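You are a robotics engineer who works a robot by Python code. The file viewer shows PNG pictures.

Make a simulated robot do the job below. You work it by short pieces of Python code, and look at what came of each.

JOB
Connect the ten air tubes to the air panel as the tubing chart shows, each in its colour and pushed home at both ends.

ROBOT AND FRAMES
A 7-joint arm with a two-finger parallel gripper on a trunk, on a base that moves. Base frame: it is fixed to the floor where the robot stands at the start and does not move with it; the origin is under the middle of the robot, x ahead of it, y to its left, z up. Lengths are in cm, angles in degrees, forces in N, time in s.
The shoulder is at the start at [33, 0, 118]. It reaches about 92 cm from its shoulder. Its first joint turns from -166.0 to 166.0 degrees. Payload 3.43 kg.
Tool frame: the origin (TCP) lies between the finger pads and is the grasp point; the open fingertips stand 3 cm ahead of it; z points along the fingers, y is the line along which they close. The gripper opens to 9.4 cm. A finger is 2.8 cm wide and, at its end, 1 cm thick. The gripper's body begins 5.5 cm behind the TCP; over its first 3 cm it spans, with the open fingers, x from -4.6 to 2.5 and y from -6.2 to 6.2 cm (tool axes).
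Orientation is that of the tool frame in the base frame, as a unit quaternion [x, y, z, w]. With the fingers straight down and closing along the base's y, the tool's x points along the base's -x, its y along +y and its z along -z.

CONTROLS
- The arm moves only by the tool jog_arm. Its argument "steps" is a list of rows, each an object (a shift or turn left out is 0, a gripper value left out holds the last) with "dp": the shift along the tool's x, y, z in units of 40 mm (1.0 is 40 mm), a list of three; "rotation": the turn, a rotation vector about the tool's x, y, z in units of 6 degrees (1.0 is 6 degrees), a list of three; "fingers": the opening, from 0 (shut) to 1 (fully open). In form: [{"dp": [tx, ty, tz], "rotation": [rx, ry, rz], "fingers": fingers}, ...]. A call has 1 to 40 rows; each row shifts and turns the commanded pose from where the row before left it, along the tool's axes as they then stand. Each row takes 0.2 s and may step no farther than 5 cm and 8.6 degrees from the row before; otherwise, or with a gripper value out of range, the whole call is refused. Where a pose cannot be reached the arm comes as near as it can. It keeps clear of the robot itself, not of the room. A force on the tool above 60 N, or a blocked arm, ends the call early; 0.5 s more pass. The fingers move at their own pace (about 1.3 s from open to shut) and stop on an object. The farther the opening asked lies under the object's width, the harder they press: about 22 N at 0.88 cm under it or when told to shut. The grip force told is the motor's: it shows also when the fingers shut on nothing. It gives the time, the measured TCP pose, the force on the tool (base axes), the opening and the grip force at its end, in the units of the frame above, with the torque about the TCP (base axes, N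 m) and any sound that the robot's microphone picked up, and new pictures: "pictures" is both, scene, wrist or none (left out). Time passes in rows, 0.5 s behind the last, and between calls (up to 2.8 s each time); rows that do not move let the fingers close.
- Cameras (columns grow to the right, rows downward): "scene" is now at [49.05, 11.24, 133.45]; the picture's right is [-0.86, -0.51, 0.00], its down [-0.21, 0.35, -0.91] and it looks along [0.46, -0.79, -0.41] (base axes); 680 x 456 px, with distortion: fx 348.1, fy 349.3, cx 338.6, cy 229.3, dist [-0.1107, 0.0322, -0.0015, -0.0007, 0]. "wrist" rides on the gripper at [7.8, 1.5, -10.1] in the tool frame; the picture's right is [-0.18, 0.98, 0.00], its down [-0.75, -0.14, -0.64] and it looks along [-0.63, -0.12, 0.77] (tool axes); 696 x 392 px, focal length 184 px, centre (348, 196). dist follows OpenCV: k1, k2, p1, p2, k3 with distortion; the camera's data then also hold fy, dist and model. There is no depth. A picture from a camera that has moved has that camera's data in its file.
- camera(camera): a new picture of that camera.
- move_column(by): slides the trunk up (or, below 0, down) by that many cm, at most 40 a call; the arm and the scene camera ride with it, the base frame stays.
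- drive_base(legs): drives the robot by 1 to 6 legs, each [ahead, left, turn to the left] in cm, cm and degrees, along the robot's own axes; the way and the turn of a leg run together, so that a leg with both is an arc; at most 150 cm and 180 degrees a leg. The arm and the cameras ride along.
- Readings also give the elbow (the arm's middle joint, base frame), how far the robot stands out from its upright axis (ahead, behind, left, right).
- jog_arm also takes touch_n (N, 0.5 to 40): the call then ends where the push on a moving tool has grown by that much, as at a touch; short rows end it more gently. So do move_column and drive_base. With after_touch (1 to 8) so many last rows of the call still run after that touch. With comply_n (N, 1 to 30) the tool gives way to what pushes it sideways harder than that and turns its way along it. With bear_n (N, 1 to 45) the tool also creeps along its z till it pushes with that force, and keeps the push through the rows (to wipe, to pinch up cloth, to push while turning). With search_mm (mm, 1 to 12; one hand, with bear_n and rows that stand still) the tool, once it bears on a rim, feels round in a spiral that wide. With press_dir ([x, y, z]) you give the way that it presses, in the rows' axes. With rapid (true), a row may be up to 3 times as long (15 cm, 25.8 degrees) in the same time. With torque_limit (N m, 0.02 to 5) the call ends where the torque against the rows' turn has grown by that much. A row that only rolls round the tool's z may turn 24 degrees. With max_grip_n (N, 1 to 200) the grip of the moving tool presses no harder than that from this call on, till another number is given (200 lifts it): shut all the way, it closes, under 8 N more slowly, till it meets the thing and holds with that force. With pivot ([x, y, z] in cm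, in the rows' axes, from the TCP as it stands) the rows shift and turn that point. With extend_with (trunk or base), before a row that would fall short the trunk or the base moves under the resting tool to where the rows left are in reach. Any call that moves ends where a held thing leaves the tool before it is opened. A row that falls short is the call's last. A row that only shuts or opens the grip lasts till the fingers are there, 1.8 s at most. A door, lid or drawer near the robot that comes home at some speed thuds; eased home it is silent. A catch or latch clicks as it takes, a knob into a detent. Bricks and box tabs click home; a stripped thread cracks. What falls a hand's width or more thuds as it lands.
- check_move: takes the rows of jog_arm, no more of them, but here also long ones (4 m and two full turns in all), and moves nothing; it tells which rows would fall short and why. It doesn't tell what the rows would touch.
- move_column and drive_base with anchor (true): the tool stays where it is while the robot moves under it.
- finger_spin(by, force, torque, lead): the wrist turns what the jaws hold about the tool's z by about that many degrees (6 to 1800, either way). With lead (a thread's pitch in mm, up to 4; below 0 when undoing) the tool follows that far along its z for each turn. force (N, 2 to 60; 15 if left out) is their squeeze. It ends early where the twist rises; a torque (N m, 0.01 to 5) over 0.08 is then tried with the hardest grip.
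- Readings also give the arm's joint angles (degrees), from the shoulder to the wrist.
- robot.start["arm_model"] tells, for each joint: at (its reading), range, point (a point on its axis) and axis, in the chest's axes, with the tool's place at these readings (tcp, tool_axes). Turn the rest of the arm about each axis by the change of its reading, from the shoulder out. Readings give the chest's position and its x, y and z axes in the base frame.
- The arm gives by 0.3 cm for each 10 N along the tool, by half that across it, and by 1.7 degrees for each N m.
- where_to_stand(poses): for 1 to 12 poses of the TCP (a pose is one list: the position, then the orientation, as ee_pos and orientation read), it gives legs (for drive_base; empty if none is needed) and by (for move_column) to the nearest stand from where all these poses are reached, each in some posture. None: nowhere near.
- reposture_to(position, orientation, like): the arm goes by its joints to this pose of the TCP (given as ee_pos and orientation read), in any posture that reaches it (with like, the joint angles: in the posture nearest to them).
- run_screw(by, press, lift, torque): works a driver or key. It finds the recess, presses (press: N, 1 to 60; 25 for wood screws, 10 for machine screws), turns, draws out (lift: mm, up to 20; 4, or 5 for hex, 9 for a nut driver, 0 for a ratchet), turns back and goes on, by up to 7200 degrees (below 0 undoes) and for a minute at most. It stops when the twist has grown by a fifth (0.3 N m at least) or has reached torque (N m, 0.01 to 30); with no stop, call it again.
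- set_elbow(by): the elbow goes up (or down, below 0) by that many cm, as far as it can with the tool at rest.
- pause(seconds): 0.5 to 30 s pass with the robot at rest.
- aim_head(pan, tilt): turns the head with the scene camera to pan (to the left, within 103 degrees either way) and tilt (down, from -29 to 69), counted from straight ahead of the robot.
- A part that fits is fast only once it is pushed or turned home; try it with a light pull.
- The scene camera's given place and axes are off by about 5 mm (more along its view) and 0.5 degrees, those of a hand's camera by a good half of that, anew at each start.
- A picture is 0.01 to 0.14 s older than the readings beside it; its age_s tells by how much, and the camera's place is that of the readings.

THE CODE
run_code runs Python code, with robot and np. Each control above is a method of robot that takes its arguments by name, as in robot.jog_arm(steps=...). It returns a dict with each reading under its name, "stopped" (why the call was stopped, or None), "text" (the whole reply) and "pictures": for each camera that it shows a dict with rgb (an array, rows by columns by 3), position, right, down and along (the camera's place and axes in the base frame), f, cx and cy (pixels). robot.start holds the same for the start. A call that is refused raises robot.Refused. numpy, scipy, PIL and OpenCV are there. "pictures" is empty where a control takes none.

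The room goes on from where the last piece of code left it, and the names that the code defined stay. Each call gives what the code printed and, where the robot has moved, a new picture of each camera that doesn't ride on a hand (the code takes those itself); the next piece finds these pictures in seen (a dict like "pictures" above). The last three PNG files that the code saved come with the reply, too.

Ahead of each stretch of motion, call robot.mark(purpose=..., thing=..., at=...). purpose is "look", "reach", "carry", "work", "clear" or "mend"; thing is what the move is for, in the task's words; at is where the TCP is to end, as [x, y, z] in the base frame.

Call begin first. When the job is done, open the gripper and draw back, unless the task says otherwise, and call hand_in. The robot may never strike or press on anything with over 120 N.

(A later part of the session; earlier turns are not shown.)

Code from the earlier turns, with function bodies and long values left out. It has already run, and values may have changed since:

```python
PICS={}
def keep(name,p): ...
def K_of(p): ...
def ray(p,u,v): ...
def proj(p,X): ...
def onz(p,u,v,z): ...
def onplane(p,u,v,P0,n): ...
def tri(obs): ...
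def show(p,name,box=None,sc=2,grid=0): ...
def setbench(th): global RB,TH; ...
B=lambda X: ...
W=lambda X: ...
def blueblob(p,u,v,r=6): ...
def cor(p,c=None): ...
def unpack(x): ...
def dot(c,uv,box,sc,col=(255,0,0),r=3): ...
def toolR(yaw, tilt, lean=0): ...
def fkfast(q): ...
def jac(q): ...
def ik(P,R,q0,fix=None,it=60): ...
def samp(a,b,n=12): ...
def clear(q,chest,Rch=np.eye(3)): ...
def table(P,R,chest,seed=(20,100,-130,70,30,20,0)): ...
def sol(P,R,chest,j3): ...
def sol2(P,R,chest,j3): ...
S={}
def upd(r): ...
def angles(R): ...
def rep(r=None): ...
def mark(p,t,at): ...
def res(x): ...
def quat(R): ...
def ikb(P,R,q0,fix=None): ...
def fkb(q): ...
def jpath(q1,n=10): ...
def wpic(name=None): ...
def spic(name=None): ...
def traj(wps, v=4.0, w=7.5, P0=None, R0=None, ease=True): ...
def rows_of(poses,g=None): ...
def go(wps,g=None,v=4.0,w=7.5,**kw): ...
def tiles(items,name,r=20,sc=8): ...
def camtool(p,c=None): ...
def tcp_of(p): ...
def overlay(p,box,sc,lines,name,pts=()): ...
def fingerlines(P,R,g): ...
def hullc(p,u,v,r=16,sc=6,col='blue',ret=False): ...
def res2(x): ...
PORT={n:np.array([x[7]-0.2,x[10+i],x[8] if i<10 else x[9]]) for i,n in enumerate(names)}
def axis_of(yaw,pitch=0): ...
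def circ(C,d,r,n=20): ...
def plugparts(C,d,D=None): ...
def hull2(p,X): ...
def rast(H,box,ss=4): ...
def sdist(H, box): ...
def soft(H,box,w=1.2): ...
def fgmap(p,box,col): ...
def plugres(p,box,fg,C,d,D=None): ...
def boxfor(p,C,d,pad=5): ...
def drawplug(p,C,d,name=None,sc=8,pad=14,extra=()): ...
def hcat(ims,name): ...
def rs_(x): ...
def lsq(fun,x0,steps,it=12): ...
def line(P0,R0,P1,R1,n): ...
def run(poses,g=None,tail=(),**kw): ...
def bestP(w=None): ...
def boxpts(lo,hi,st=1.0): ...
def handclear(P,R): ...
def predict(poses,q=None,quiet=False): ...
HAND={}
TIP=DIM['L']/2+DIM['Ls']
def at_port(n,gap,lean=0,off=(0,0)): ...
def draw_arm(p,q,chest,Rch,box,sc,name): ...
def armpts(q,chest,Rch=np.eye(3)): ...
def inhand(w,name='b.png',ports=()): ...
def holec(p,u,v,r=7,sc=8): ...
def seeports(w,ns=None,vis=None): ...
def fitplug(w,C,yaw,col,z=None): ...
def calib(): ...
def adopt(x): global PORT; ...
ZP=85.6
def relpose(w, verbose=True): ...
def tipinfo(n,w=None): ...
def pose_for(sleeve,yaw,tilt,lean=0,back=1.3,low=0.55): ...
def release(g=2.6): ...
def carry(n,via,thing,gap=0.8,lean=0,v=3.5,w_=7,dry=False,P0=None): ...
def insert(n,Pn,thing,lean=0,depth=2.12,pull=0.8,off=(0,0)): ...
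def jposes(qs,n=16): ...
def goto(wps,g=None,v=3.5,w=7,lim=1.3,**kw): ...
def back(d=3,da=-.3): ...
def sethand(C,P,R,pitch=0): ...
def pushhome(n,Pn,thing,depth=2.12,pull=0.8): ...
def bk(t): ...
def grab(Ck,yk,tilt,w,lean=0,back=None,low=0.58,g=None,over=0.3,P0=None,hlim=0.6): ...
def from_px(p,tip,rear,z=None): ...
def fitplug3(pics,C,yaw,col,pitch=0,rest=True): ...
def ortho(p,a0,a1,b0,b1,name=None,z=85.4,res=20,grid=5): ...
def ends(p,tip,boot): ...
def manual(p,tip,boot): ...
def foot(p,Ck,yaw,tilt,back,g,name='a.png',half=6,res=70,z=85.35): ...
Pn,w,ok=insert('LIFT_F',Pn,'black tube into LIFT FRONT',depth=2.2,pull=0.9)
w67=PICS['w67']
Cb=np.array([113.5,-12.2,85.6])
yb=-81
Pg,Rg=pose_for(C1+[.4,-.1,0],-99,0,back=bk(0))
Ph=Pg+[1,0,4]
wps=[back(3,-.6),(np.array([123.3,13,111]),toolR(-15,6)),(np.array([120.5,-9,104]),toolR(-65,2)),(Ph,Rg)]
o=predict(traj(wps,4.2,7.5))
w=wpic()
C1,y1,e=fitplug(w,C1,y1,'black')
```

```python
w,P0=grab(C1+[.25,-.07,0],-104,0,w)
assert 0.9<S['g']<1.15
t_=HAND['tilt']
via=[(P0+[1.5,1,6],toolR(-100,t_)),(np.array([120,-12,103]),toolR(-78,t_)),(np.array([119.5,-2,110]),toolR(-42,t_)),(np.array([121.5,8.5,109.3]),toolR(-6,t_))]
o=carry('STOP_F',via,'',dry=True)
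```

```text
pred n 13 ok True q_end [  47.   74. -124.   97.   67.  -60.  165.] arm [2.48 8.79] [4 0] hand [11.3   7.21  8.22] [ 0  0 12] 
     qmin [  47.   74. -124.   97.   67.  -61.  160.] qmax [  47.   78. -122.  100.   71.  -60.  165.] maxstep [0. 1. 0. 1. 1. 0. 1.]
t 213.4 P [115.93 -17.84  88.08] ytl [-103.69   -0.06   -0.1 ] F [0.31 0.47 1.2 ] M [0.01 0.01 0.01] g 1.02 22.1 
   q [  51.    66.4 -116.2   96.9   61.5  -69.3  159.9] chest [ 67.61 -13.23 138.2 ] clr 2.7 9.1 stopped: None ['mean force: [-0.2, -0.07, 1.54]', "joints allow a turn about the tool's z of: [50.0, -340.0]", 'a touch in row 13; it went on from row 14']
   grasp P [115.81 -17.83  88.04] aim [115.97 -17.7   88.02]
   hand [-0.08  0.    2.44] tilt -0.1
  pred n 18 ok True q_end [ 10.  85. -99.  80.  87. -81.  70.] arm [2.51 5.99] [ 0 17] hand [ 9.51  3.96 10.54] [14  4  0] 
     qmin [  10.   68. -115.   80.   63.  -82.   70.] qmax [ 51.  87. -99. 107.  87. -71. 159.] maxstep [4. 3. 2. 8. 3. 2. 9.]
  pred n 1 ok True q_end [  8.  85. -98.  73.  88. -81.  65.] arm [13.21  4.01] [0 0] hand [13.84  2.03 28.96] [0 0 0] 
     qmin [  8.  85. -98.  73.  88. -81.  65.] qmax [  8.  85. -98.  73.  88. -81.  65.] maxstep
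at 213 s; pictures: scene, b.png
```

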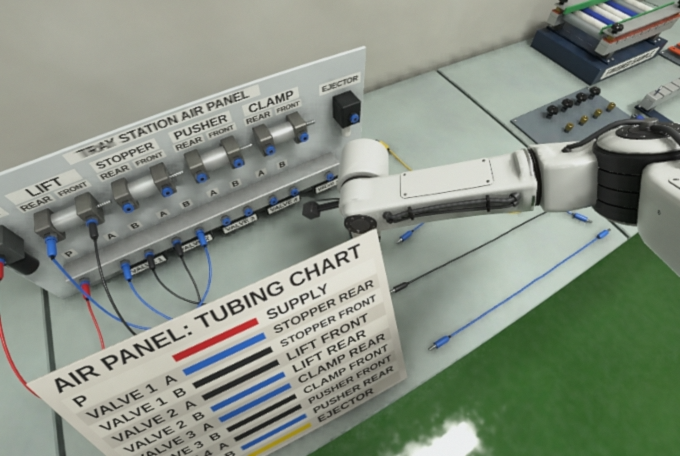

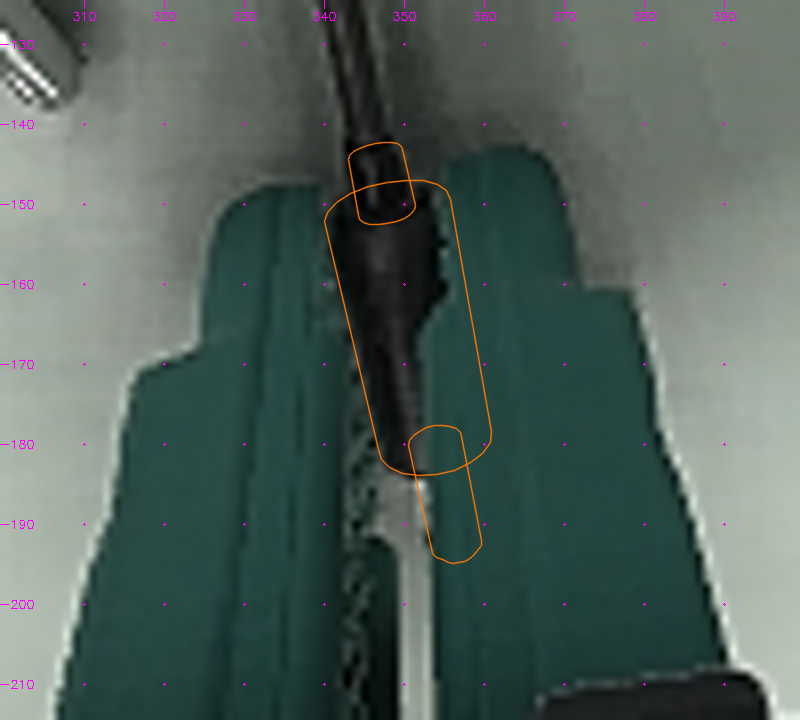

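```python
print(via)
Pn,w=carry('STOP_F',via,'black tube of VALVE 1 B to STOPPER FRONT')
rep()
inhand(w,'ih.png',['STOP_F','STOP_R'])
tipinfo('STOP_F')
```

```text
[(array([117.31, -16.83,  94.04]), array([[ 0.17,  0.98,  0.  ],
       [ 0.98, -0.17,  0.  ],
       [ 0.  ,  0.  , -1.  ]])), (array([120, -12, 103]), array([[-0.21,  0.98, -0.  ],
       [ 0.98,  0.21,  0.  ],
       [ 0.  ,  0.  , -1.  ]])), (array([119.5,  -2. , 110. ]), array([[-0.74,  0.67, -0.  ],
       [ 0.67,  0.74,  0.  ],
       [ 0.  ,  0.  , -1.  ]])), (array([121.5,   8.5, 109.3]), array([[-0.99,  0.1 , -0.  ],
       [ 0.1 ,  0.99,  0.  ],
       [ 0.  ,  0.  , -1.  ]]))]
  pred n 18 ok True q_end [ 10.  85. -99.  80.  87. -81.  70.] arm [2.51 5.99] [ 0 17] hand [ 9.51  3.96 10.54] [14  4  0] 
     qmin [  10.   68. -115.   80.   63.  -82.   70.] qmax [ 51.  87. -99. 107.  87. -71. 159.] maxstep [4. 3. 2. 8. 3. 2. 9.]
  pred n 1 ok True q_end [  8.  85. -98.  73.  88. -81.  65.] arm [13.21  4.01] [0 0] hand [13.84  2.03 28.96] [0 0 0] 
     qmin [  8.  85. -98.  73.  88. -81.  65.] qmax [  8.  85. -98.  73.  88. -81.  65.] maxstep 
t 217.5 P [125.29  10.27 108.22] ytl [-0.17 -0.07 -0.47] F [-0.73  0.05 -0.4 ] M [-0.01  0.02 -0.01] g 1.01 22.4 
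   q [ 10.1  85.6 -98.7  80.2  86.9 -81.1  70.3] chest [ 67.54 -13.3  137.69] clr 13.4 6.1 stopped: None ["joints allow a turn about the tool's z of: [100.0, -240.0]"]
   rows 18 err [-0.07  0.05 -0.24] 0.50 deg
   relpose ['STOP_R', 'PUSH_R', 'PUSH_F', 'CLAMP_R', 'CLAMP_F', 'EJECT'] [-0.02  0.   -0.1   0.07  0.02  0.03] rms 0.04
   tip-port cam [-0.87 -0.01 -0.17] read [-0.88  0.01 -0.15] w71
t 217.5 P [125.29  10.27 108.22] ytl [-0.17 -0.07 -0.47] F [-0.73  0.05 -0.4 ] M [-0.01  0.02 -0.01] g 1.01 22.4 
   q [ 10.1  85.6 -98.7  80.2  86.9 -81.1  70.3] chest [ 67.54 -13.3  137.69] clr 13.4 6.1 stopped: None ["joints allow a turn about the tool's z of: [100.0, -240.0]"]
   relpose ['STOP_R', 'PUSH_R', 'PUSH_F', 'CLAMP_R', 'CLAMP_F', 'EJECT'] [-0.02  0.   -0.1   0.07  0.02  0.02] rms 0.04
   tip-port cam [-0.87 -0.01 -0.17] read [-0.88  0.01 -0.15] w72
at 217 s; pictures: scene, a.png, b.png, ih.png
```

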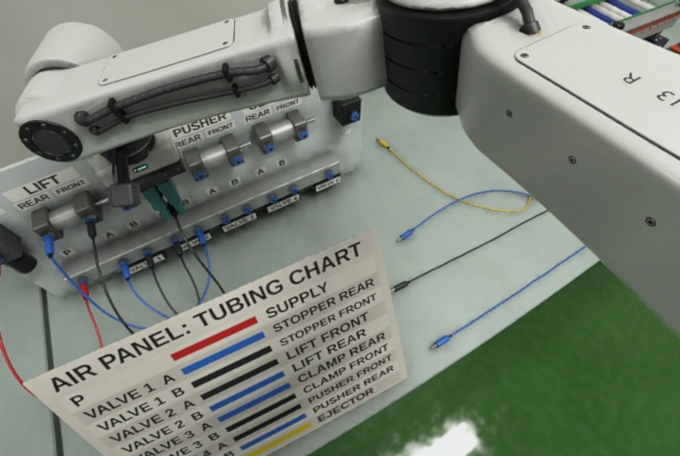

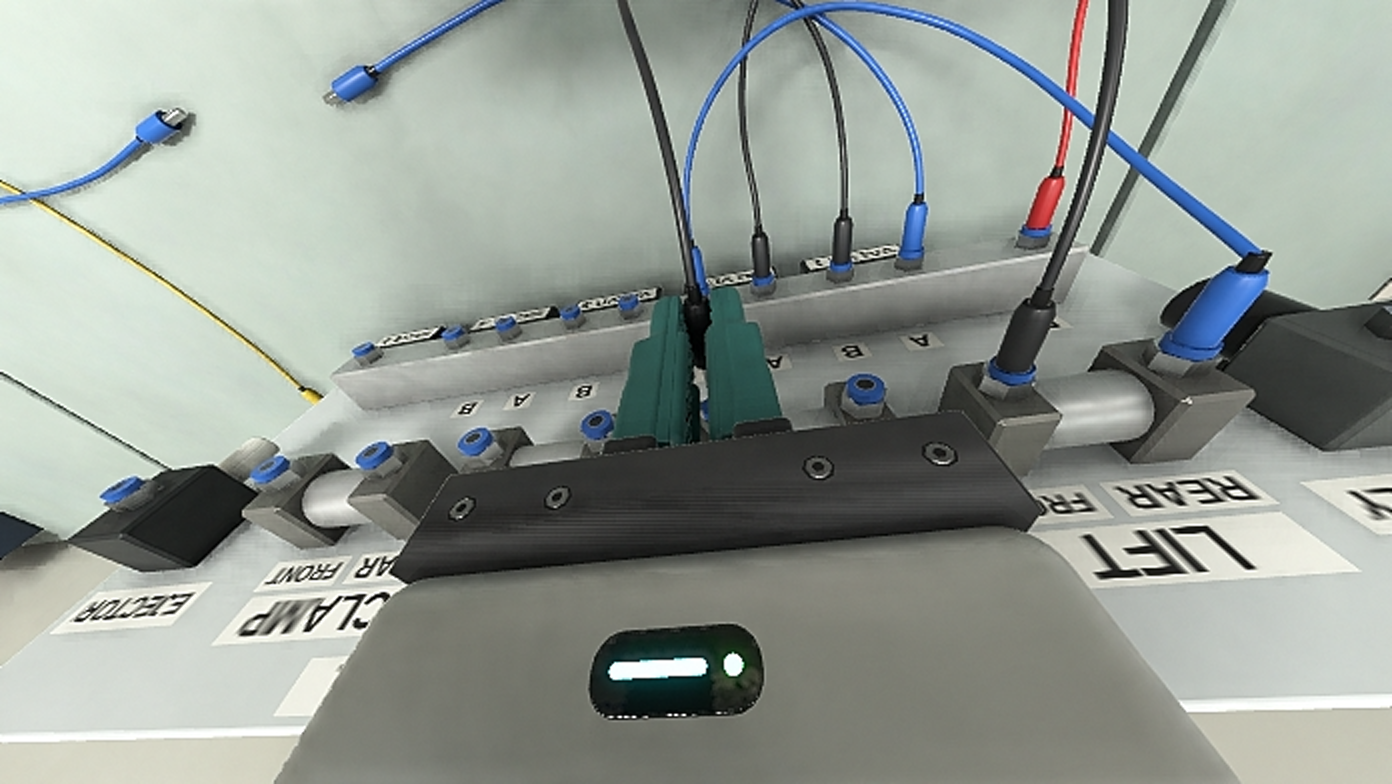

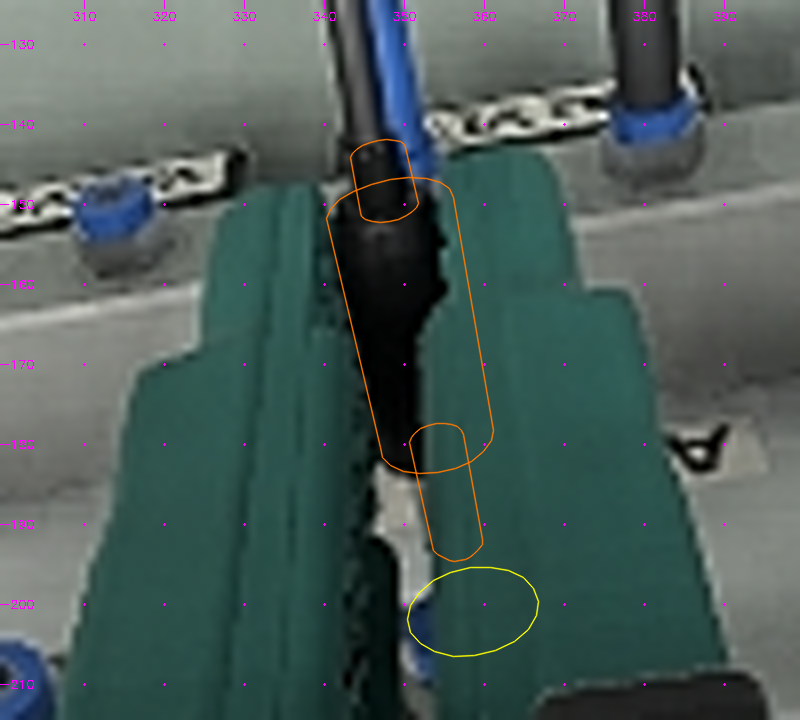

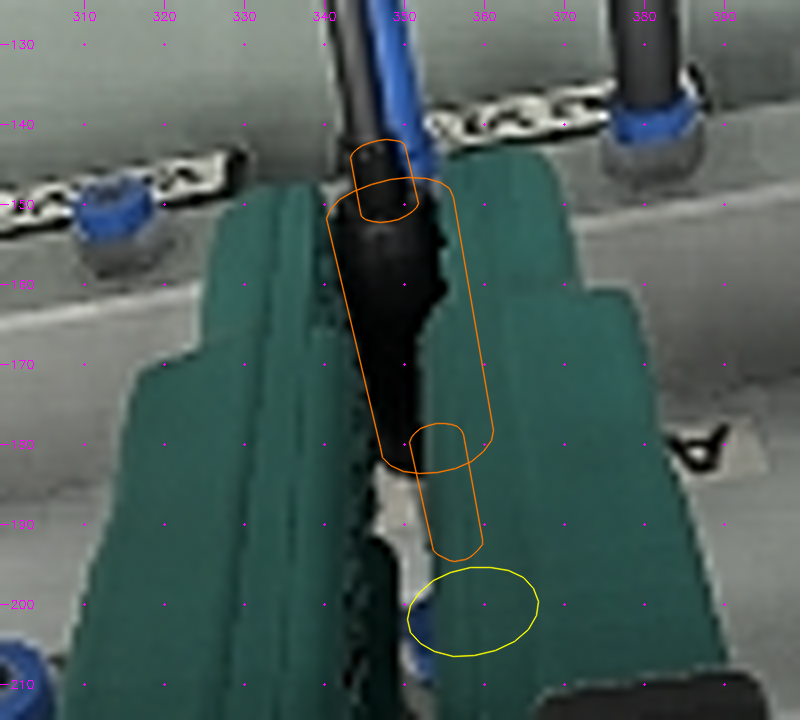

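```python
Pn,w,ok=insert('STOP_F',Pn,'black tube into STOPPER FRONT',depth=2.2,pull=0.9)
show(w,'a.png')
```

```text
t 221.1 P [127.68  10.32 108.56] ytl [-0.04 -1.01 -0.22] F [-4.1  -1.38  1.2 ] M [-0.01  0.02 -0.02] g 1.01 22.1 
   q [  6.9  84.9 -96.9  71.3  88.1 -82.4  64.1] chest [ 67.55 -13.32 137.69] clr 12.7 3.9 stopped: stopped in row 15: the force on the tool changed by as much as was asked; the commanded pose now lies on the row's line, as far along as the tool got ["joints allow a turn about the tool's z of: [110.0, -230.0]", 'heard: snap', "stopped in row 15: the force on the tool changed by as much as was asked; the commanded pose now lies on the row's line, as far along as the tool got"]
   rows 17 err [0.22 0.11 0.1 ]
   relpose ['STOP_R', 'PUSH_R', 'PUSH_F', 'CLAMP_R', 'CLAMP_F'] [-0.01  0.   -0.05 -0.05  0.01  0.02] rms 0.10
   tip-port cam [ 1.49 -0.   -0.02] read [1.48 0.05 0.04] w73
   INSERT STOP_F CHECK depth 1.49 pull -4.1
at 221 s; pictures: scene, b.png, a.png
```

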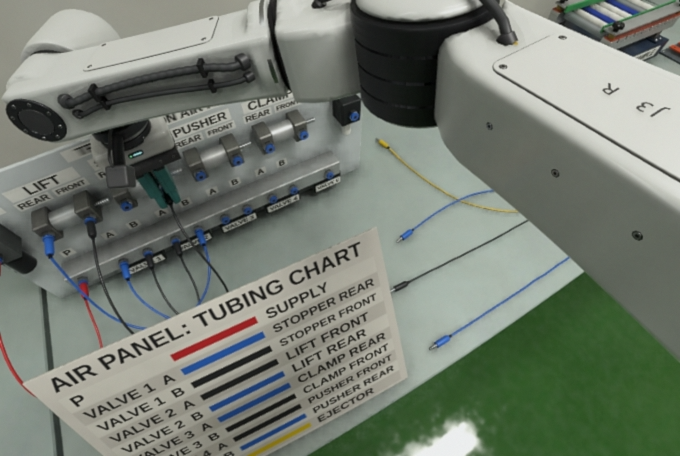

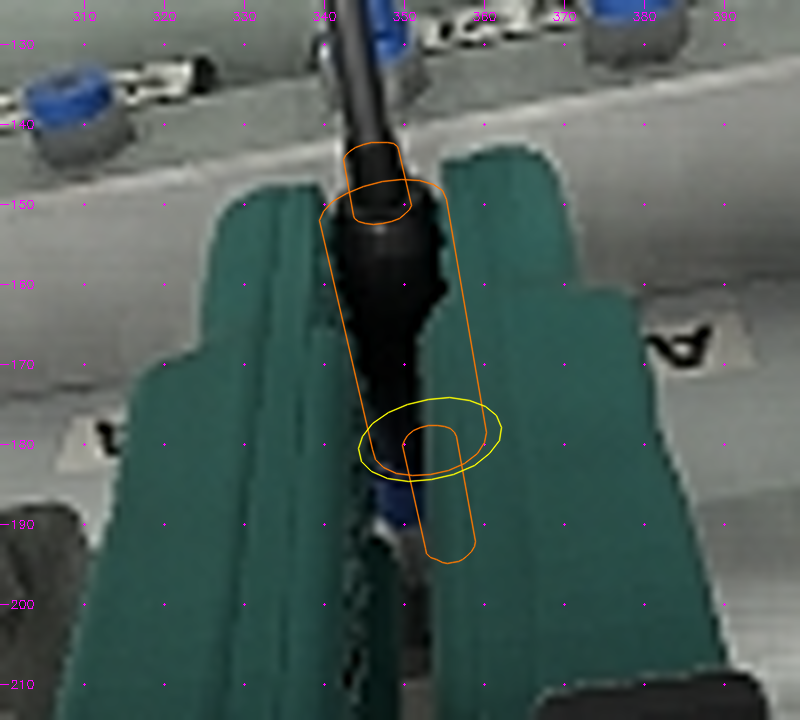

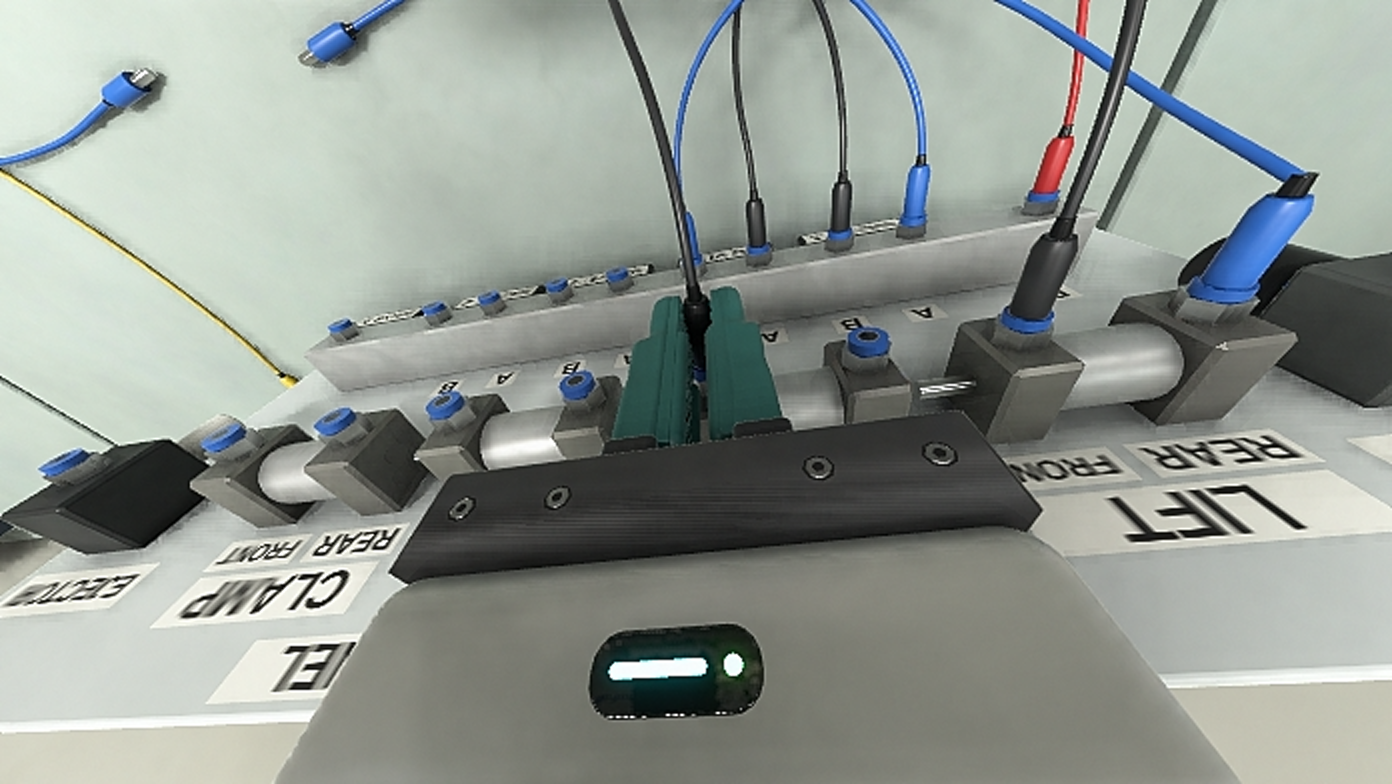

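```python
Ck,yk,e=fitplug(w,(113.5,-12.2,ZP),-81,'blue');print(Ck,yk,e)
drawplug(cor(w),Ck,axis_of(yk),'b.png',pad=25)
ortho(w,100,132,-40,25,'a.png',res=18)
s=spic();ortho(s,85,145,-75,5,'c.png',res=12)
for tilt in (0,-10,-15,-20,-25):
    Pg,Rg=pose_for(Ck,yk,tilt,0,bk(0),.58)
    Pg=Ck-Rg@np.array([0,0,2.44])
    for j3 in (-110,-125,-140,-155):
        q=sol(Pg,Rg,S['chest'],j3)
        if q is not None: print(tilt,j3,q.round(),np.round(clear(q,S['chest']),1),np.round(handclear(Pg,Rg),1))
```

```text
[113.52 -11.7   85.6 ] -80.38742481750104 0.21305446890344706
0 -110 [  51.   57. -110.  102.   53.  -80.  140.] [-0.4 11.5] [ 6.3 10.4  8.5]
0 -125 [  43.   74. -125.  103.   64.  -61.  152.] [-0.5 11.7] [ 6.3 10.4  8.5]
0 -140 [  32.   88. -140.  104.   71.  -43.  161.] [-0.6 11.8] [ 6.3 10.4  8.5]
0 -155 [  27.   93. -147.  104.   74.  -34.  164.] [-0.5 11.8] [ 6.3 10.4  8.5]
-10 -110 [  54.   59. -110.  101.   62.  -72.  134.] [ 0.2 10.5] [ 7.1 10.4  8. ]
-10 -125 [  46.   76. -125.  102.   73.  -52.  143.] [ 0.5 10.7] [ 7.1 10.4  8. ]
-10 -140 [  35.   89. -140.  102.   82.  -33.  149.] [ 0.6 10.9] [ 7.1 10.4  8. ]
-10 -155 [  30.   93. -147.  102.   86.  -25.  151.] [ 0.6 10.9] [ 7.1 10.4  8. ]
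-15 -110 [  56.   60. -110.  100.   67.  -68.  130.] [ 1.4 10.3] [ 7.5 10.2  7.6]
-15 -125 [  48.   76. -125.  101.   79.  -48.  137.] [ 1.6 10.3] [ 7.5 10.2  7.6]
-15 -140 [  36.   89. -140.  101.   90.  -29.  140.] [ 1.6 10.3] [ 7.5 10.2  7.6]
-15 -155 [  30.   93. -147.  101.   98.  -21.  139.] [ 1.5 10.4] [ 7.5 10.2  7.6]
-20 -110 [  57.   60. -110.   98.   73.  -65.  126.] [ 2.7 10.5] [8.1 9.8 7. ]
-20 -125 [  48.   77. -125.   99.   86.  -45.  130.] [ 2.8 10.5] [8.1 9.8 7. ]
-20 -140 [  36.   89. -140.   99.  103.  -26.  127.] [ 2.9 10.4] [8.1 9.8 7. ]
-20 -155 [  29.   94. -147.   97.  119.  -19.  119.] [ 3.2 10.4] [8.1 9.8 7. ]
-25 -110 [  57.   61. -110.   96.   80.  -61.  121.] [4.3 9.6] [8.9 9.5 6.3]
-25 -125 [  49.   77. -125.   96.   95.  -42.  122.] [4.4 9.6] [8.9 9.5 6.3]
-25 -140 [  36.   89. -140.   95.  121.  -25.  110.] [4.8 9.5] [8.9 9.5 6.3]
-25 -155 [  28.   93. -147.   91.  144.  -21.   94.] [5.6 9.8] [8.9 9.5 6.3]
at 221 s; pictures: b.png, a.png, c.png
```

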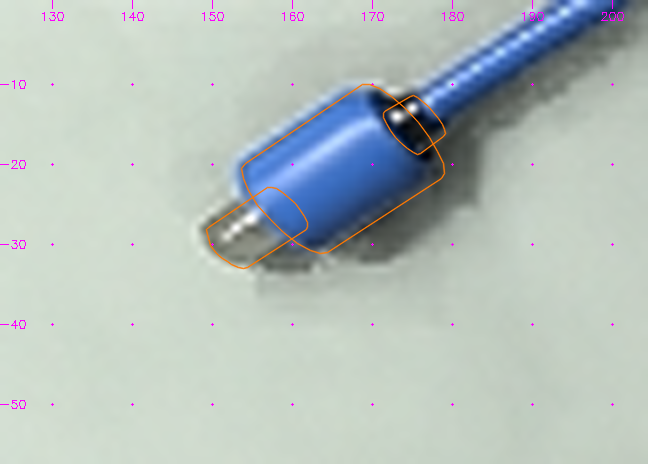

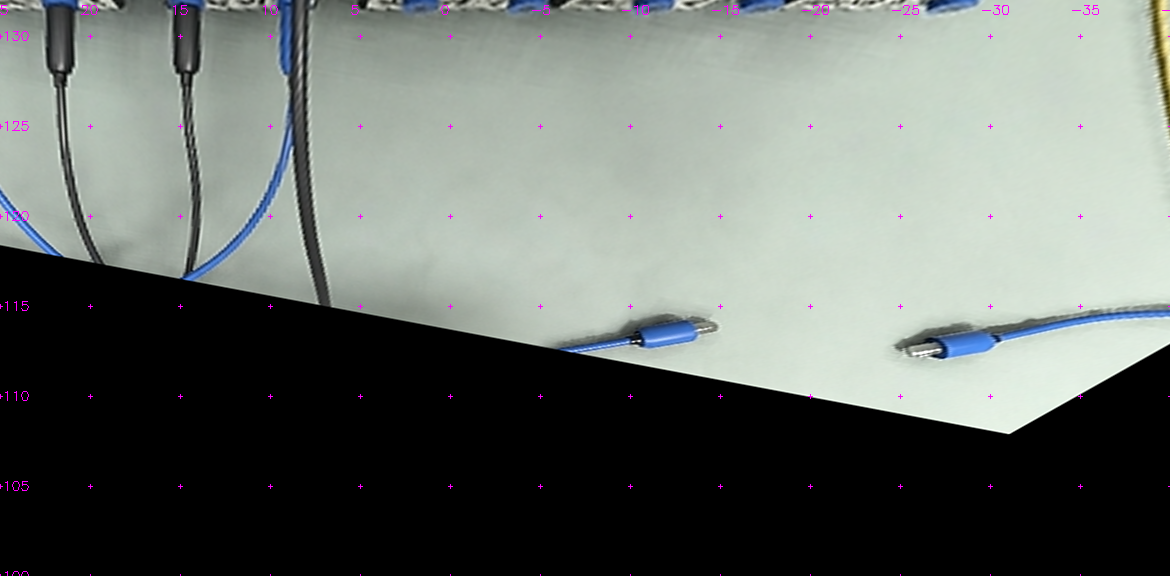

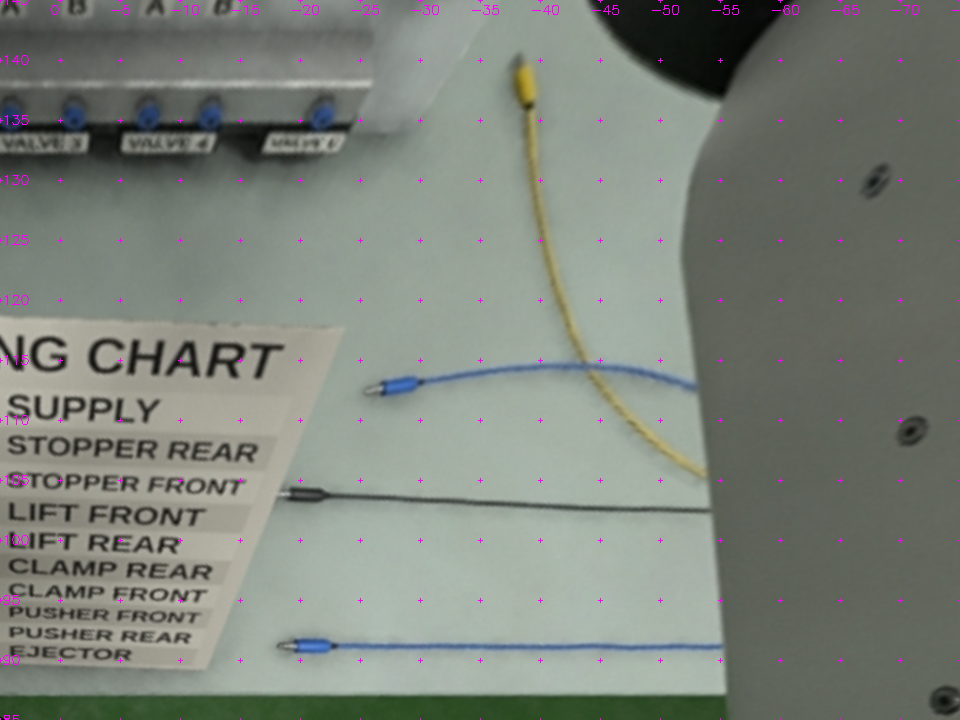

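```python
print([k for k in S.keys()])
print(robot.camera(camera='scene')['text'][:1500])
```

```text
['r', 'P', 'R', 'q', 'chest', 'Rch', 'F', 'g']
taken
at 221 s; pictures: none, as the robot has not moved
```

```python
print(S['r']['text'])
def plugpose(C,yaw,tilt):
    return pose_for(C,yaw,tilt,0,bk(tilt),.58)
def portpose(n,tilt,gap):
    return pose_for(PORT[n]+[-gap-TIP,0,0],0,tilt,0,bk(tilt),.58)
def best(P,R,chest,j3s=(-105,-120,-135)):
    o=[]
    for j3 in j3s:
        q=sol(P,R,chest,j3)
        o.append(' -- ' if q is None else '%4.1f'%min(clear(q,chest)))
    return '/'.join(o)
tasks={'blueB':plugpose(Ck,yk,0),'STOP_R':portpose('STOP_R',0,-1.6),'3A':portpose('3A',20,.8),'3Ain':portpose('3A',20,-1.6),'4B':portpose('4B',20,.8),'5':portpose('5',20,.8),'PUSH_R':portpose('PUSH_R',0,-1.6),
 'blackC':plugpose((103.7,-20.6,ZP),89,20),'blueC':plugpose((91.2,-20.6,ZP),90,20),'yel':plugpose((138,-38.6,ZP),10,20)}
print(list(tasks))
for a in (68,72,75):
    for b in (-13,-20,-26,-32,-38):
        ch=np.array([a,b,137.7])
        print(a,b,' | '.join(best(*tasks[k],ch,(-110,-130)) for k in tasks))
```

```text
time_s: 221.1
ee_pos: [127.07, -16.2, 108.56]
orientation: [0.104, 0.995, -0.001, -0.009]
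contact_force: [-4.3, -0.5, 1.2]
moment: [-0.01, 0.02, -0.02]
grip_width: 1.01
finger_force: 22.1
joint angles: [6.9, 84.9, -96.9, 71.3, 88.1, -82.4, 64.1]
elbow: [99.43, -35.49, 134.11]
joints allow a turn about the tool's z of: [110.0, -230.0]
trunk travel left (down, up): [-57.3, 3.7]
robot x, y, heading: [31.24, -20.06, -12.7]
stands out: [97.9, 45.0, 31.7, 31.4]
chest position: [63.36, -26.95, 137.69]
chest axes: [[0.976, -0.2176, -0.0001], [0.2176, 0.976, 0.0], [0.0001, 0.0, 1.0]]
head pan, tilt: [-28.0, 56.9]
heard: snap
stopped in row 15: the force on the tool changed by as much as was asked; the commanded pose now lies on the row's line, as far along as the tool got
['blueB', 'STOP_R', '3A', '3Ain', '4B', '5', 'PUSH_R', 'blackC', 'blueC', 'yel']
68 -13 -0.6/-0.5 |  4.1/ 4.1 |  2.2/ 2.6 |  2.7/ 2.7 |  1.9/ 3.0 |  4.4/ 4.6 |  4.1/ 4.1 |  7.0/ 8.6 |  -- / --  |  -- / -- 
68 -20 -0.5/-0.3 |  4.1/ 4.1 |  2.5/ 2.6 |  2.7/ 2.7 |  2.3/ 3.1 |  4.6/ 5.0 |  4.1/ 4.1 |  7.0/10.0 |  -- / --  |  -- / -- 
68 -26 -0.5/-0.3 |  -- / --  |  2.6/ 2.6 |  2.7/ 2.7 |  2.7/ 3.1 |  4.6/ 5.5 |  4.1/ 4.1 |  -- /10.4 |  -- / --  |  4.3/ 4.2
68 -32 -0.5/-0.2 |  -- / --  |  2.6/ 2.6 |  2.7/ 2.7 |  2.9/ 3.1 |  4.7/ 5.8 |  4.1/ 4.1 |  -- /10.4 |  -- / --  |  5.3/ 5.5
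68 -38 -0.3/ --  |  -- / --  |  2.4/ 2.5 |  2.7/ 2.7 |  3.0/ 3.1 |  4.9/ 5.9 |  -- / --  |  9.4/10.4 |  -- / --  |  6.0/ 6.0
72 -13 -0.6/-0.6 |  4.1/ 4.1 |  2.3/ 2.6 |  2.7/ 2.7 |  1.6/ 3.1 |  4.4/ 4.7 |  4.1/ 4.1 |  -- / 8.4 |  -- / --  |  2.2/ 1.8
72 -20 -0.6/-0.2 |  4.1/ 4.1 |  2.6/ 2.7 |  2.7/ 2.7 |  2.3/ 3.1 |  4.6/ 5.4 |  4.1/ 4.1 |  -- / 9.5 |  -- / --  |  4.4/ 4.5
72 -26 -0.6/ --  |  4.1/ 4.1 |  2.6/ 2.7 |  2.7/ 2.7 |  2.8/ 3.2 |  4.6/ 5.8 |  4.1/ 4.1 |  -- /10.4 |  -- / --  |  5.3/ 6.0
72 -32 -0.4/ --  |  -- / --  |  2.6/ 2.7 |  2.7/ 2.7 |  3.1/ 3.2 |  4.7/ 5.9 |  4.1/ 4.1 |  -- /10.4 |  -- / --  |  6.0/ 6.0
72 -38 -0.1/ --  |  -- / --  |  2.6/ 2.6 |  2.7/ 2.7 |  3.1/ 3.3 |  5.2/ 6.0 |  4.1/ 4.1 |  -- /10.4 |  -- / --  |  6.0/ 6.0
75 -13 -0.5/-0.3 |  4.1/ 4.1 |  2.3/ 2.7 |  2.7/ 2.7 |  1.2/ 3.1 |  4.3/ 4.8 |  4.1/ 4.1 |  -- / 8.0 |  -- / --  |  3.5/ 3.6
75 -20 -0.7/-0.3 |  4.1/ 4.1 |  2.6/ 2.9 |  2.7/ 2.7 |  2.2/ 3.1 |  4.5/ 5.5 |  4.1/ 4.1 |  -- / 8.2 |  -- / --  |  4.8/ 5.6
75 -26 -0.4/ --  |  4.1/ 4.1 |  2.6/ 2.9 |  2.7/ 2.7 |  2.8/ 3.2 |  4.6/ 6.0 |  4.1/ 4.1 |  -- / --  |  -- / --  |  5.9/ 6.0
75 -32 -0.2/ --  |  -- / --  |  2.6/ 2.9 |  2.7/ 2.7 |  3.1/ 3.4 |  4.7/ 6.0 |  4.1/ 4.1 |  -- / --  |  -- / --  |  6.0/ 6.0
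75 -38  -- / --  |  -- / --  |  2.6/ 2.7 |  2.7/ 2.7 |  3.1/ 3.4 |  5.3/ 5.9 |  4.1/ 4.1 |  -- / --  |  -- / --  |  6.0/ 6.0
at 221 s; pictures: none, as the robot has not moved
```

```python
ch=S['chest']
for lean in (0,-4,-6,-8,-10,-12):
    for tilt in (0,-3):
        P_,R_=pose_for(Ck,yk,tilt,lean,1.7,.55)
        print(lean,tilt,best(P_,R_,ch,(-100,-115,-130,-140)),np.round(handclear(P_,R_),1),R_[:,2].round(2))
for da in (2,3,4,5):
    P_,R_=pose_for(Ck+[da,0,0],yk,0,0,1.7,.55)
    print(da,best(P_,R_,ch,(-100,-115,-130,-140)),np.round(handclear(P_,R_),1))
```

```text
0 0 -0.6/-0.7/-0.6/-0.6 [ 6.2 10.4  8.5] [ 0.  0. -1.]
0 -3 -0.5/-0.5/-0.7/-0.4 [ 6.5 10.4  8.3] [-0.01  0.05 -1.  ]
-4 0 -0.6/-0.2/ 0.0/ 0.3 [6.3 9.8 8.2] [-0.07 -0.01 -1.  ]
-4 -3 -0.6/-0.4/ 0.3/ 0.7 [6.8 9.8 8. ] [-0.08  0.04 -1.  ]
-6 0 -0.5/-0.5/ 0.9/ 1.1 [6.4 9.5 8. ] [-0.1  -0.02 -0.99]
-6 -3 -0.3/ 0.0/ 1.2/ 1.5 [6.8 9.5 7.8] [-0.11  0.03 -0.99]
-8 0 -0.3/ 0.2/ 1.4/ 1.9 [6.5 9.1 7.8] [-0.14 -0.02 -0.99]
-8 -3 -0.2/ 0.7/ 1.8/ 2.1 [6.9 9.1 7.6] [-0.15  0.03 -0.99]
-10 0 -0.4/ 1.0/ 2.0/ 2.7 [6.6 8.8 7.6] [-0.17 -0.03 -0.98]
-10 -3  0.4/ 1.5/ 2.4/ 2.9 [7.  8.8 7.3] [-0.18  0.02 -0.98]
-12 0  0.2/ 1.7/ 2.6/ 3.4 [6.8 8.4 7.3] [-0.2  -0.03 -0.98]
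-12 -3  0.6/ 2.2/ 3.0/ 3.7 [7.2 8.4 7.1] [-0.21  0.02 -0.98]
2 -0.6/-0.2/ 0.2/ 0.5 [7.1 8.4 8.5]
3 -0.6/ 0.1/ 1.0/ 1.5 [7.6 7.4 8.5]
4  0.2/ 0.8/ 1.9/ 2.4 [8.3 6.4 8.5]
5  0.7/ 1.5/ 2.8/ 3.4 [9.  5.5 8.5]
at 221 s; pictures: none, as the robot has not moved
```

```python
def pose_fc(C,yaw,tilt,fwd,z):
    R=toolR(yaw,tilt);c=np.array(C)+axis_of(yaw)*fwd;c[2]=z
    return c-R@np.array([-1.4,0,3]),R
Ps,Rs=pose_fc(Ck,yk,-23,0.4,85.25)
hov=Ps+[0,0,3.2]
wps=[back(3,-.5),((124.5,2,111),toolR(-22,-3)),((119,-8,102),toolR(-62,-16)),(hov,Rs)]
o=predict(traj(wps,3.5,7))
C2=Ck+[7,0,0]
P2,R2=pose_fc(C2,-76,0,1.0,85.3)
Pm_,Rm_=pose_fc(Ck+[3.8,0,0],-78,-14,0.6,85.25)
o2=predict([(hov,Rs)]+line(hov,Rs,Ps,Rs,3)[1:]+line(Ps,Rs,Pm_,Rm_,4)[1:]+line(Pm_,Rm_,P2,R2,4)[1:],o[-1][1])
print([np.round(x[2][0],1) for x in o2])
```

```text
pred n 15 ok True q_end [  57.   65. -109.  103.   79.  -64.  127.] arm [2.76 5.36] [14  0] hand [ 8.15  2.11 10.48] [12  0 14] 
     qmin [   7.   65. -109.   73.   79.  -85.   65.] qmax [ 57.  87. -95. 103.  91. -64. 127.] maxstep [5. 3. 3. 5. 3. 3. 7.]
  pred n 11 ok True q_end [  38.   68. -113.   88.   67.  -68.  134.] arm [2.76 4.8 ] [ 0 10] hand [8.35 3.43 7.28] [ 2 10  2] 
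     qmin [  38.   63. -113.   88.   67.  -68.  125.] qmax [  56.   68. -110.  102.   79.  -61.  134.] maxstep [2. 1. 1. 2. 2. 1. 2.]
[np.float64(2.8), np.float64(2.9), np.float64(3.1), np.float64(3.1), np.float64(3.2), np.float64(3.3), np.float64(3.5), np.float64(3.3), np.float64(3.1), np.float64(2.9), np.float64(2.8)]
at 221 s; pictures: none, as the robot has not moved
```

```python
mark('clear','black tube at STOPPER FRONT',back()[0]);release(2.2)
mark('reach','blue tube of VALVE 1 A, free plug',Ps)
goto(wps)
w=wpic();show(w,'a.png')
Ck,yk,e=fitplug(w,Ck,yk,'blue');print(Ck,yk,e)
drawplug(cor(w),Ck,axis_of(yk),'b.png',pad=25)
```

```text
released g 2.19 F [ 0.46 -0.72  0.  ] []
  pred n 15 ok True q_end [  57.   65. -109.  103.   79.  -64.  127.] arm [2.76 5.32] [14  0] hand [ 8.15  2.1  10.48] [12  0 14] 
     qmin [   7.   65. -109.   73.   79.  -85.   65.] qmax [ 57.  87. -95. 103.  91. -64. 127.] maxstep [5. 3. 3. 5. 3. 3. 7.]
t 225.6 P [113.63 -12.06  91.29] ytl [-80.19 -22.92  -0.34] F [-0.22  0.06 -1.5 ] M [-0.01  0.04  0.  ] g 2.19 0.1 
   q [  56.6   64.7 -109.5  102.3   79.4  -63.6  126.5] chest [ 67.54 -13.31 137.65] clr 2.8 11.0 stopped: None ["joints allow a turn about the tool's z of: [60.0, -300.0]"]
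   rows 15 err [ 0.06 -0.08 -0.47] 0.40 deg
[113.55 -11.78  85.6 ] -79.97180827867486 0.26387543130638924
at 226 s; pictures: scene, a.png, b.png
```

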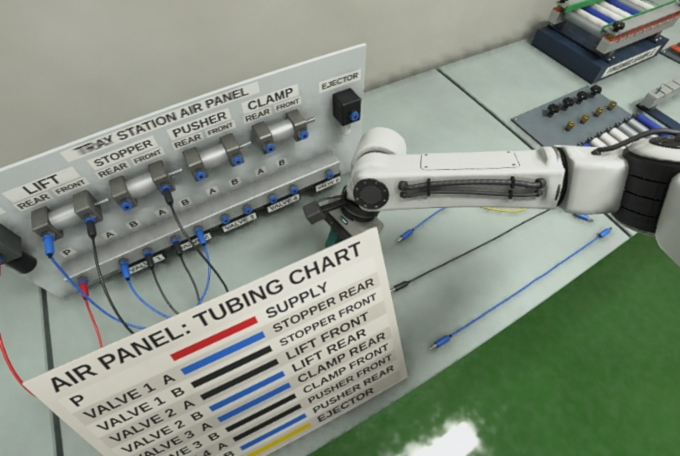

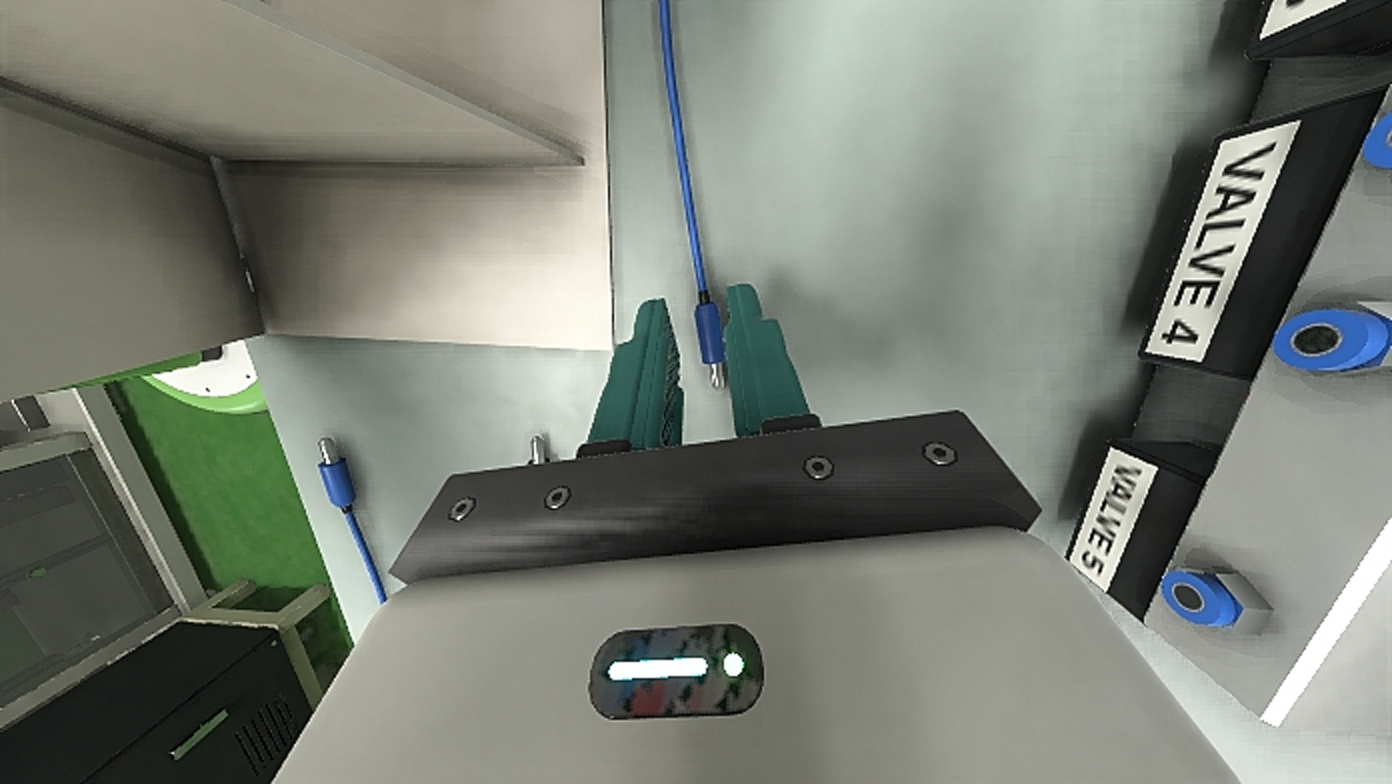

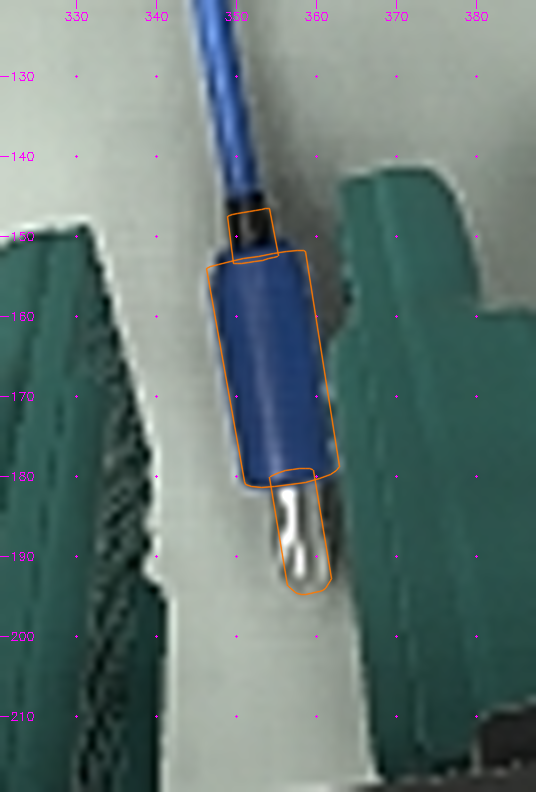

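```python
P0=bestP(w);print(P0)
Ps,Rs=pose_fc(Ck,yk,-23,0.4,85.25)
Pm_,Rm_=pose_fc(Ck+[3.8,0,0],-78,-14,0.6,85.25)
P2,R2=pose_fc(Ck+[7,0,0],-76,0,1.0,85.3)
poses=line(P0,S['R'],Ps,Rs,4)+line(Ps,Rs,Pm_,Rm_,6)[1:]+line(Pm_,Rm_,P2,R2,6)[1:]
o=predict(poses)
mark('reach','blue tube of VALVE 1 A, free plug',P2)
r=run(poses,touch_n=6)
w=wpic();show(w,'a.png')
Ck,yk,e=fitplug(w,Ck+[6.5,0,0],-76,'blue');print(Ck,yk,e)
drawplug(cor(w),Ck,axis_of(yk),'b.png',pad=25)
```

```text
[113.54 -12.08  91.29]
  pred n 16 ok True q_end [  38.   68. -113.   88.   67.  -68.  134.] arm [2.87 4.8 ] [15 15] hand [8.37 3.41 7.28] [ 3 15  3] 
     qmin [  38.   63. -113.   88.   67.  -68.  124.] qmax [  56.   68. -110.  101.   79.  -62.  134.] maxstep [2. 1. 0. 1. 1. 1. 1.]
t 229.3 P [118.11 -11.5   88.96] ytl [-77.71 -11.69   0.04] F [0.51 0.01 0.  ] M [-0.03 -0.01  0.03] g 2.19 0.0 
   q [  45.5   65.4 -109.6   92.1   72.9  -65.6  128.6] chest [ 67.57 -13.26 137.83] clr 3.5 5.9 stopped: stopped in row 13: the force on the tool changed by as much as was asked; the commanded pose now lies on the row's line, as far along as the tool got ["joints allow a turn about the tool's z of: [60.0, -300.0]", "stopped in row 13: the force on the tool changed by as much as was asked; the commanded pose now lies on the row's line, as far along as the tool got"]
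   rows 16 err [-2.34 -0.1   0.66]
[120.   -11.67  85.6 ] -77.6456761294189 0.5093978907700032
at 229 s; pictures: scene, a.png, b.png
```

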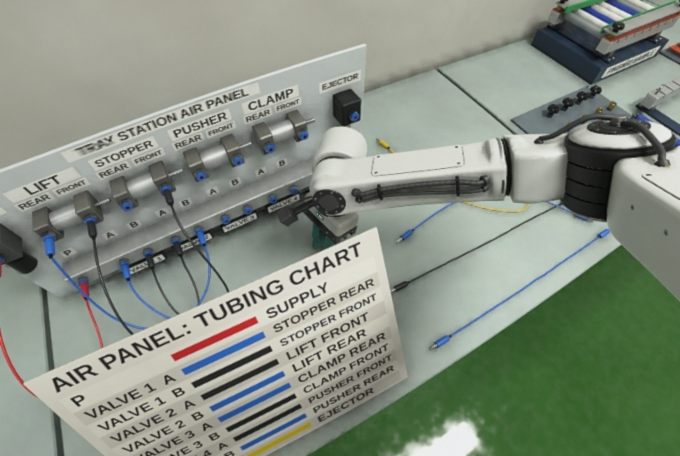

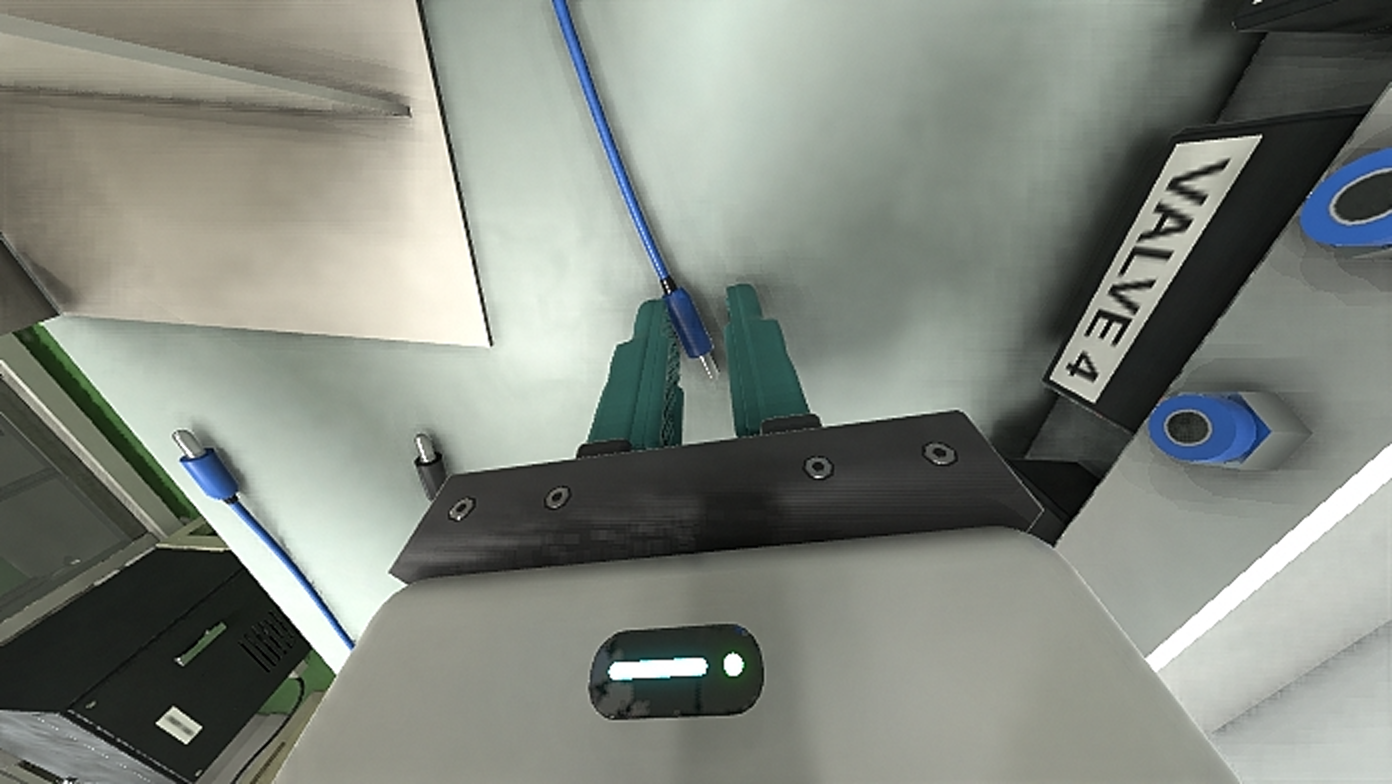

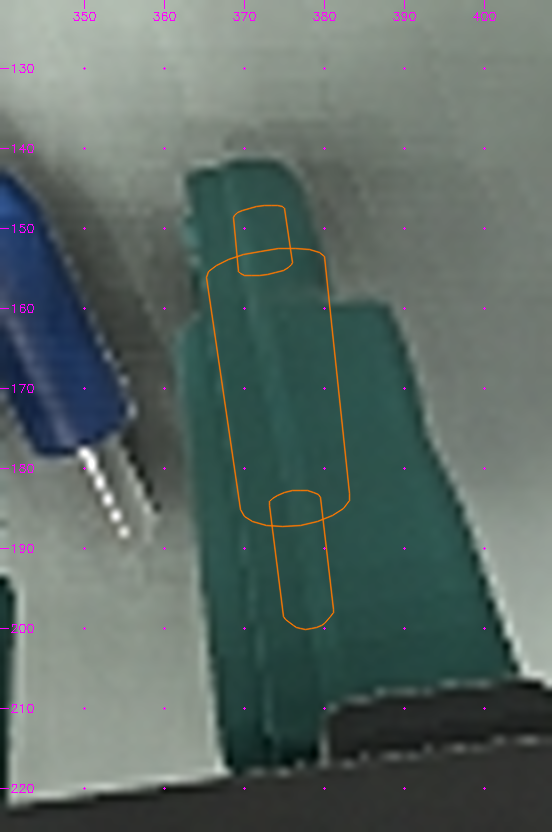

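```python
Ck,yk,e=fitplug(w,(117.9,-11.3,ZP),-62,'blue');print(Ck,yk,e)
drawplug(cor(w),Ck,axis_of(yk),'b.png',pad=25)
print(bestP(w),S['P'],fkb(S['q'])[0],tcp_of(w))
for yaw in (-62,-70,-76):
  for da in (0,1,2):
    P_,R_=pose_for(Ck+[da,0,0],yaw,0,0,1.7,.55)
    print(yaw,da,best(P_,R_,S['chest'],(-100,-110,-120,-130)),np.round(handclear(P_,R_),1))
```

```text
[117.34 -11.03  85.6 ] -63.56394749930635 0.2366336375197472
[118.11 -11.51  88.96] [118.11 -11.5   88.96] [118.09 -11.5   89.04] [118.12 -11.53  88.89]
-62 0 -0.3/ 0.1/ 0.8/ 1.7 [7.  6.3 8.5]
-62 1  0.4/ 0.8/ 1.6/ 2.6 [7.9 5.3 8.5]
-62 2  0.8/ 1.4/ 2.4/ 3.5 [8.9 4.3 8.5]
-70 0 -0.3/ 0.1/ 0.8/ 1.7 [8.2 6.3 8.5]
-70 1  0.4/ 0.8/ 1.7/ 2.6 [8.9 5.3 8.5]
-70 2  0.8/ 1.4/ 2.5/ 3.5 [9.6 4.3 8.5]
-76 0 -0.2/ 0.1/ 0.8/ 1.7 [7.9 6.4 8.5]
-76 1  0.4/ 0.8/ 1.7/ 2.6 [8.6 5.4 8.5]
-76 2  0.8/ 1.4/ 2.5/ 3.5 [9.4 4.4 8.5]
at 229 s; pictures: b.png
```

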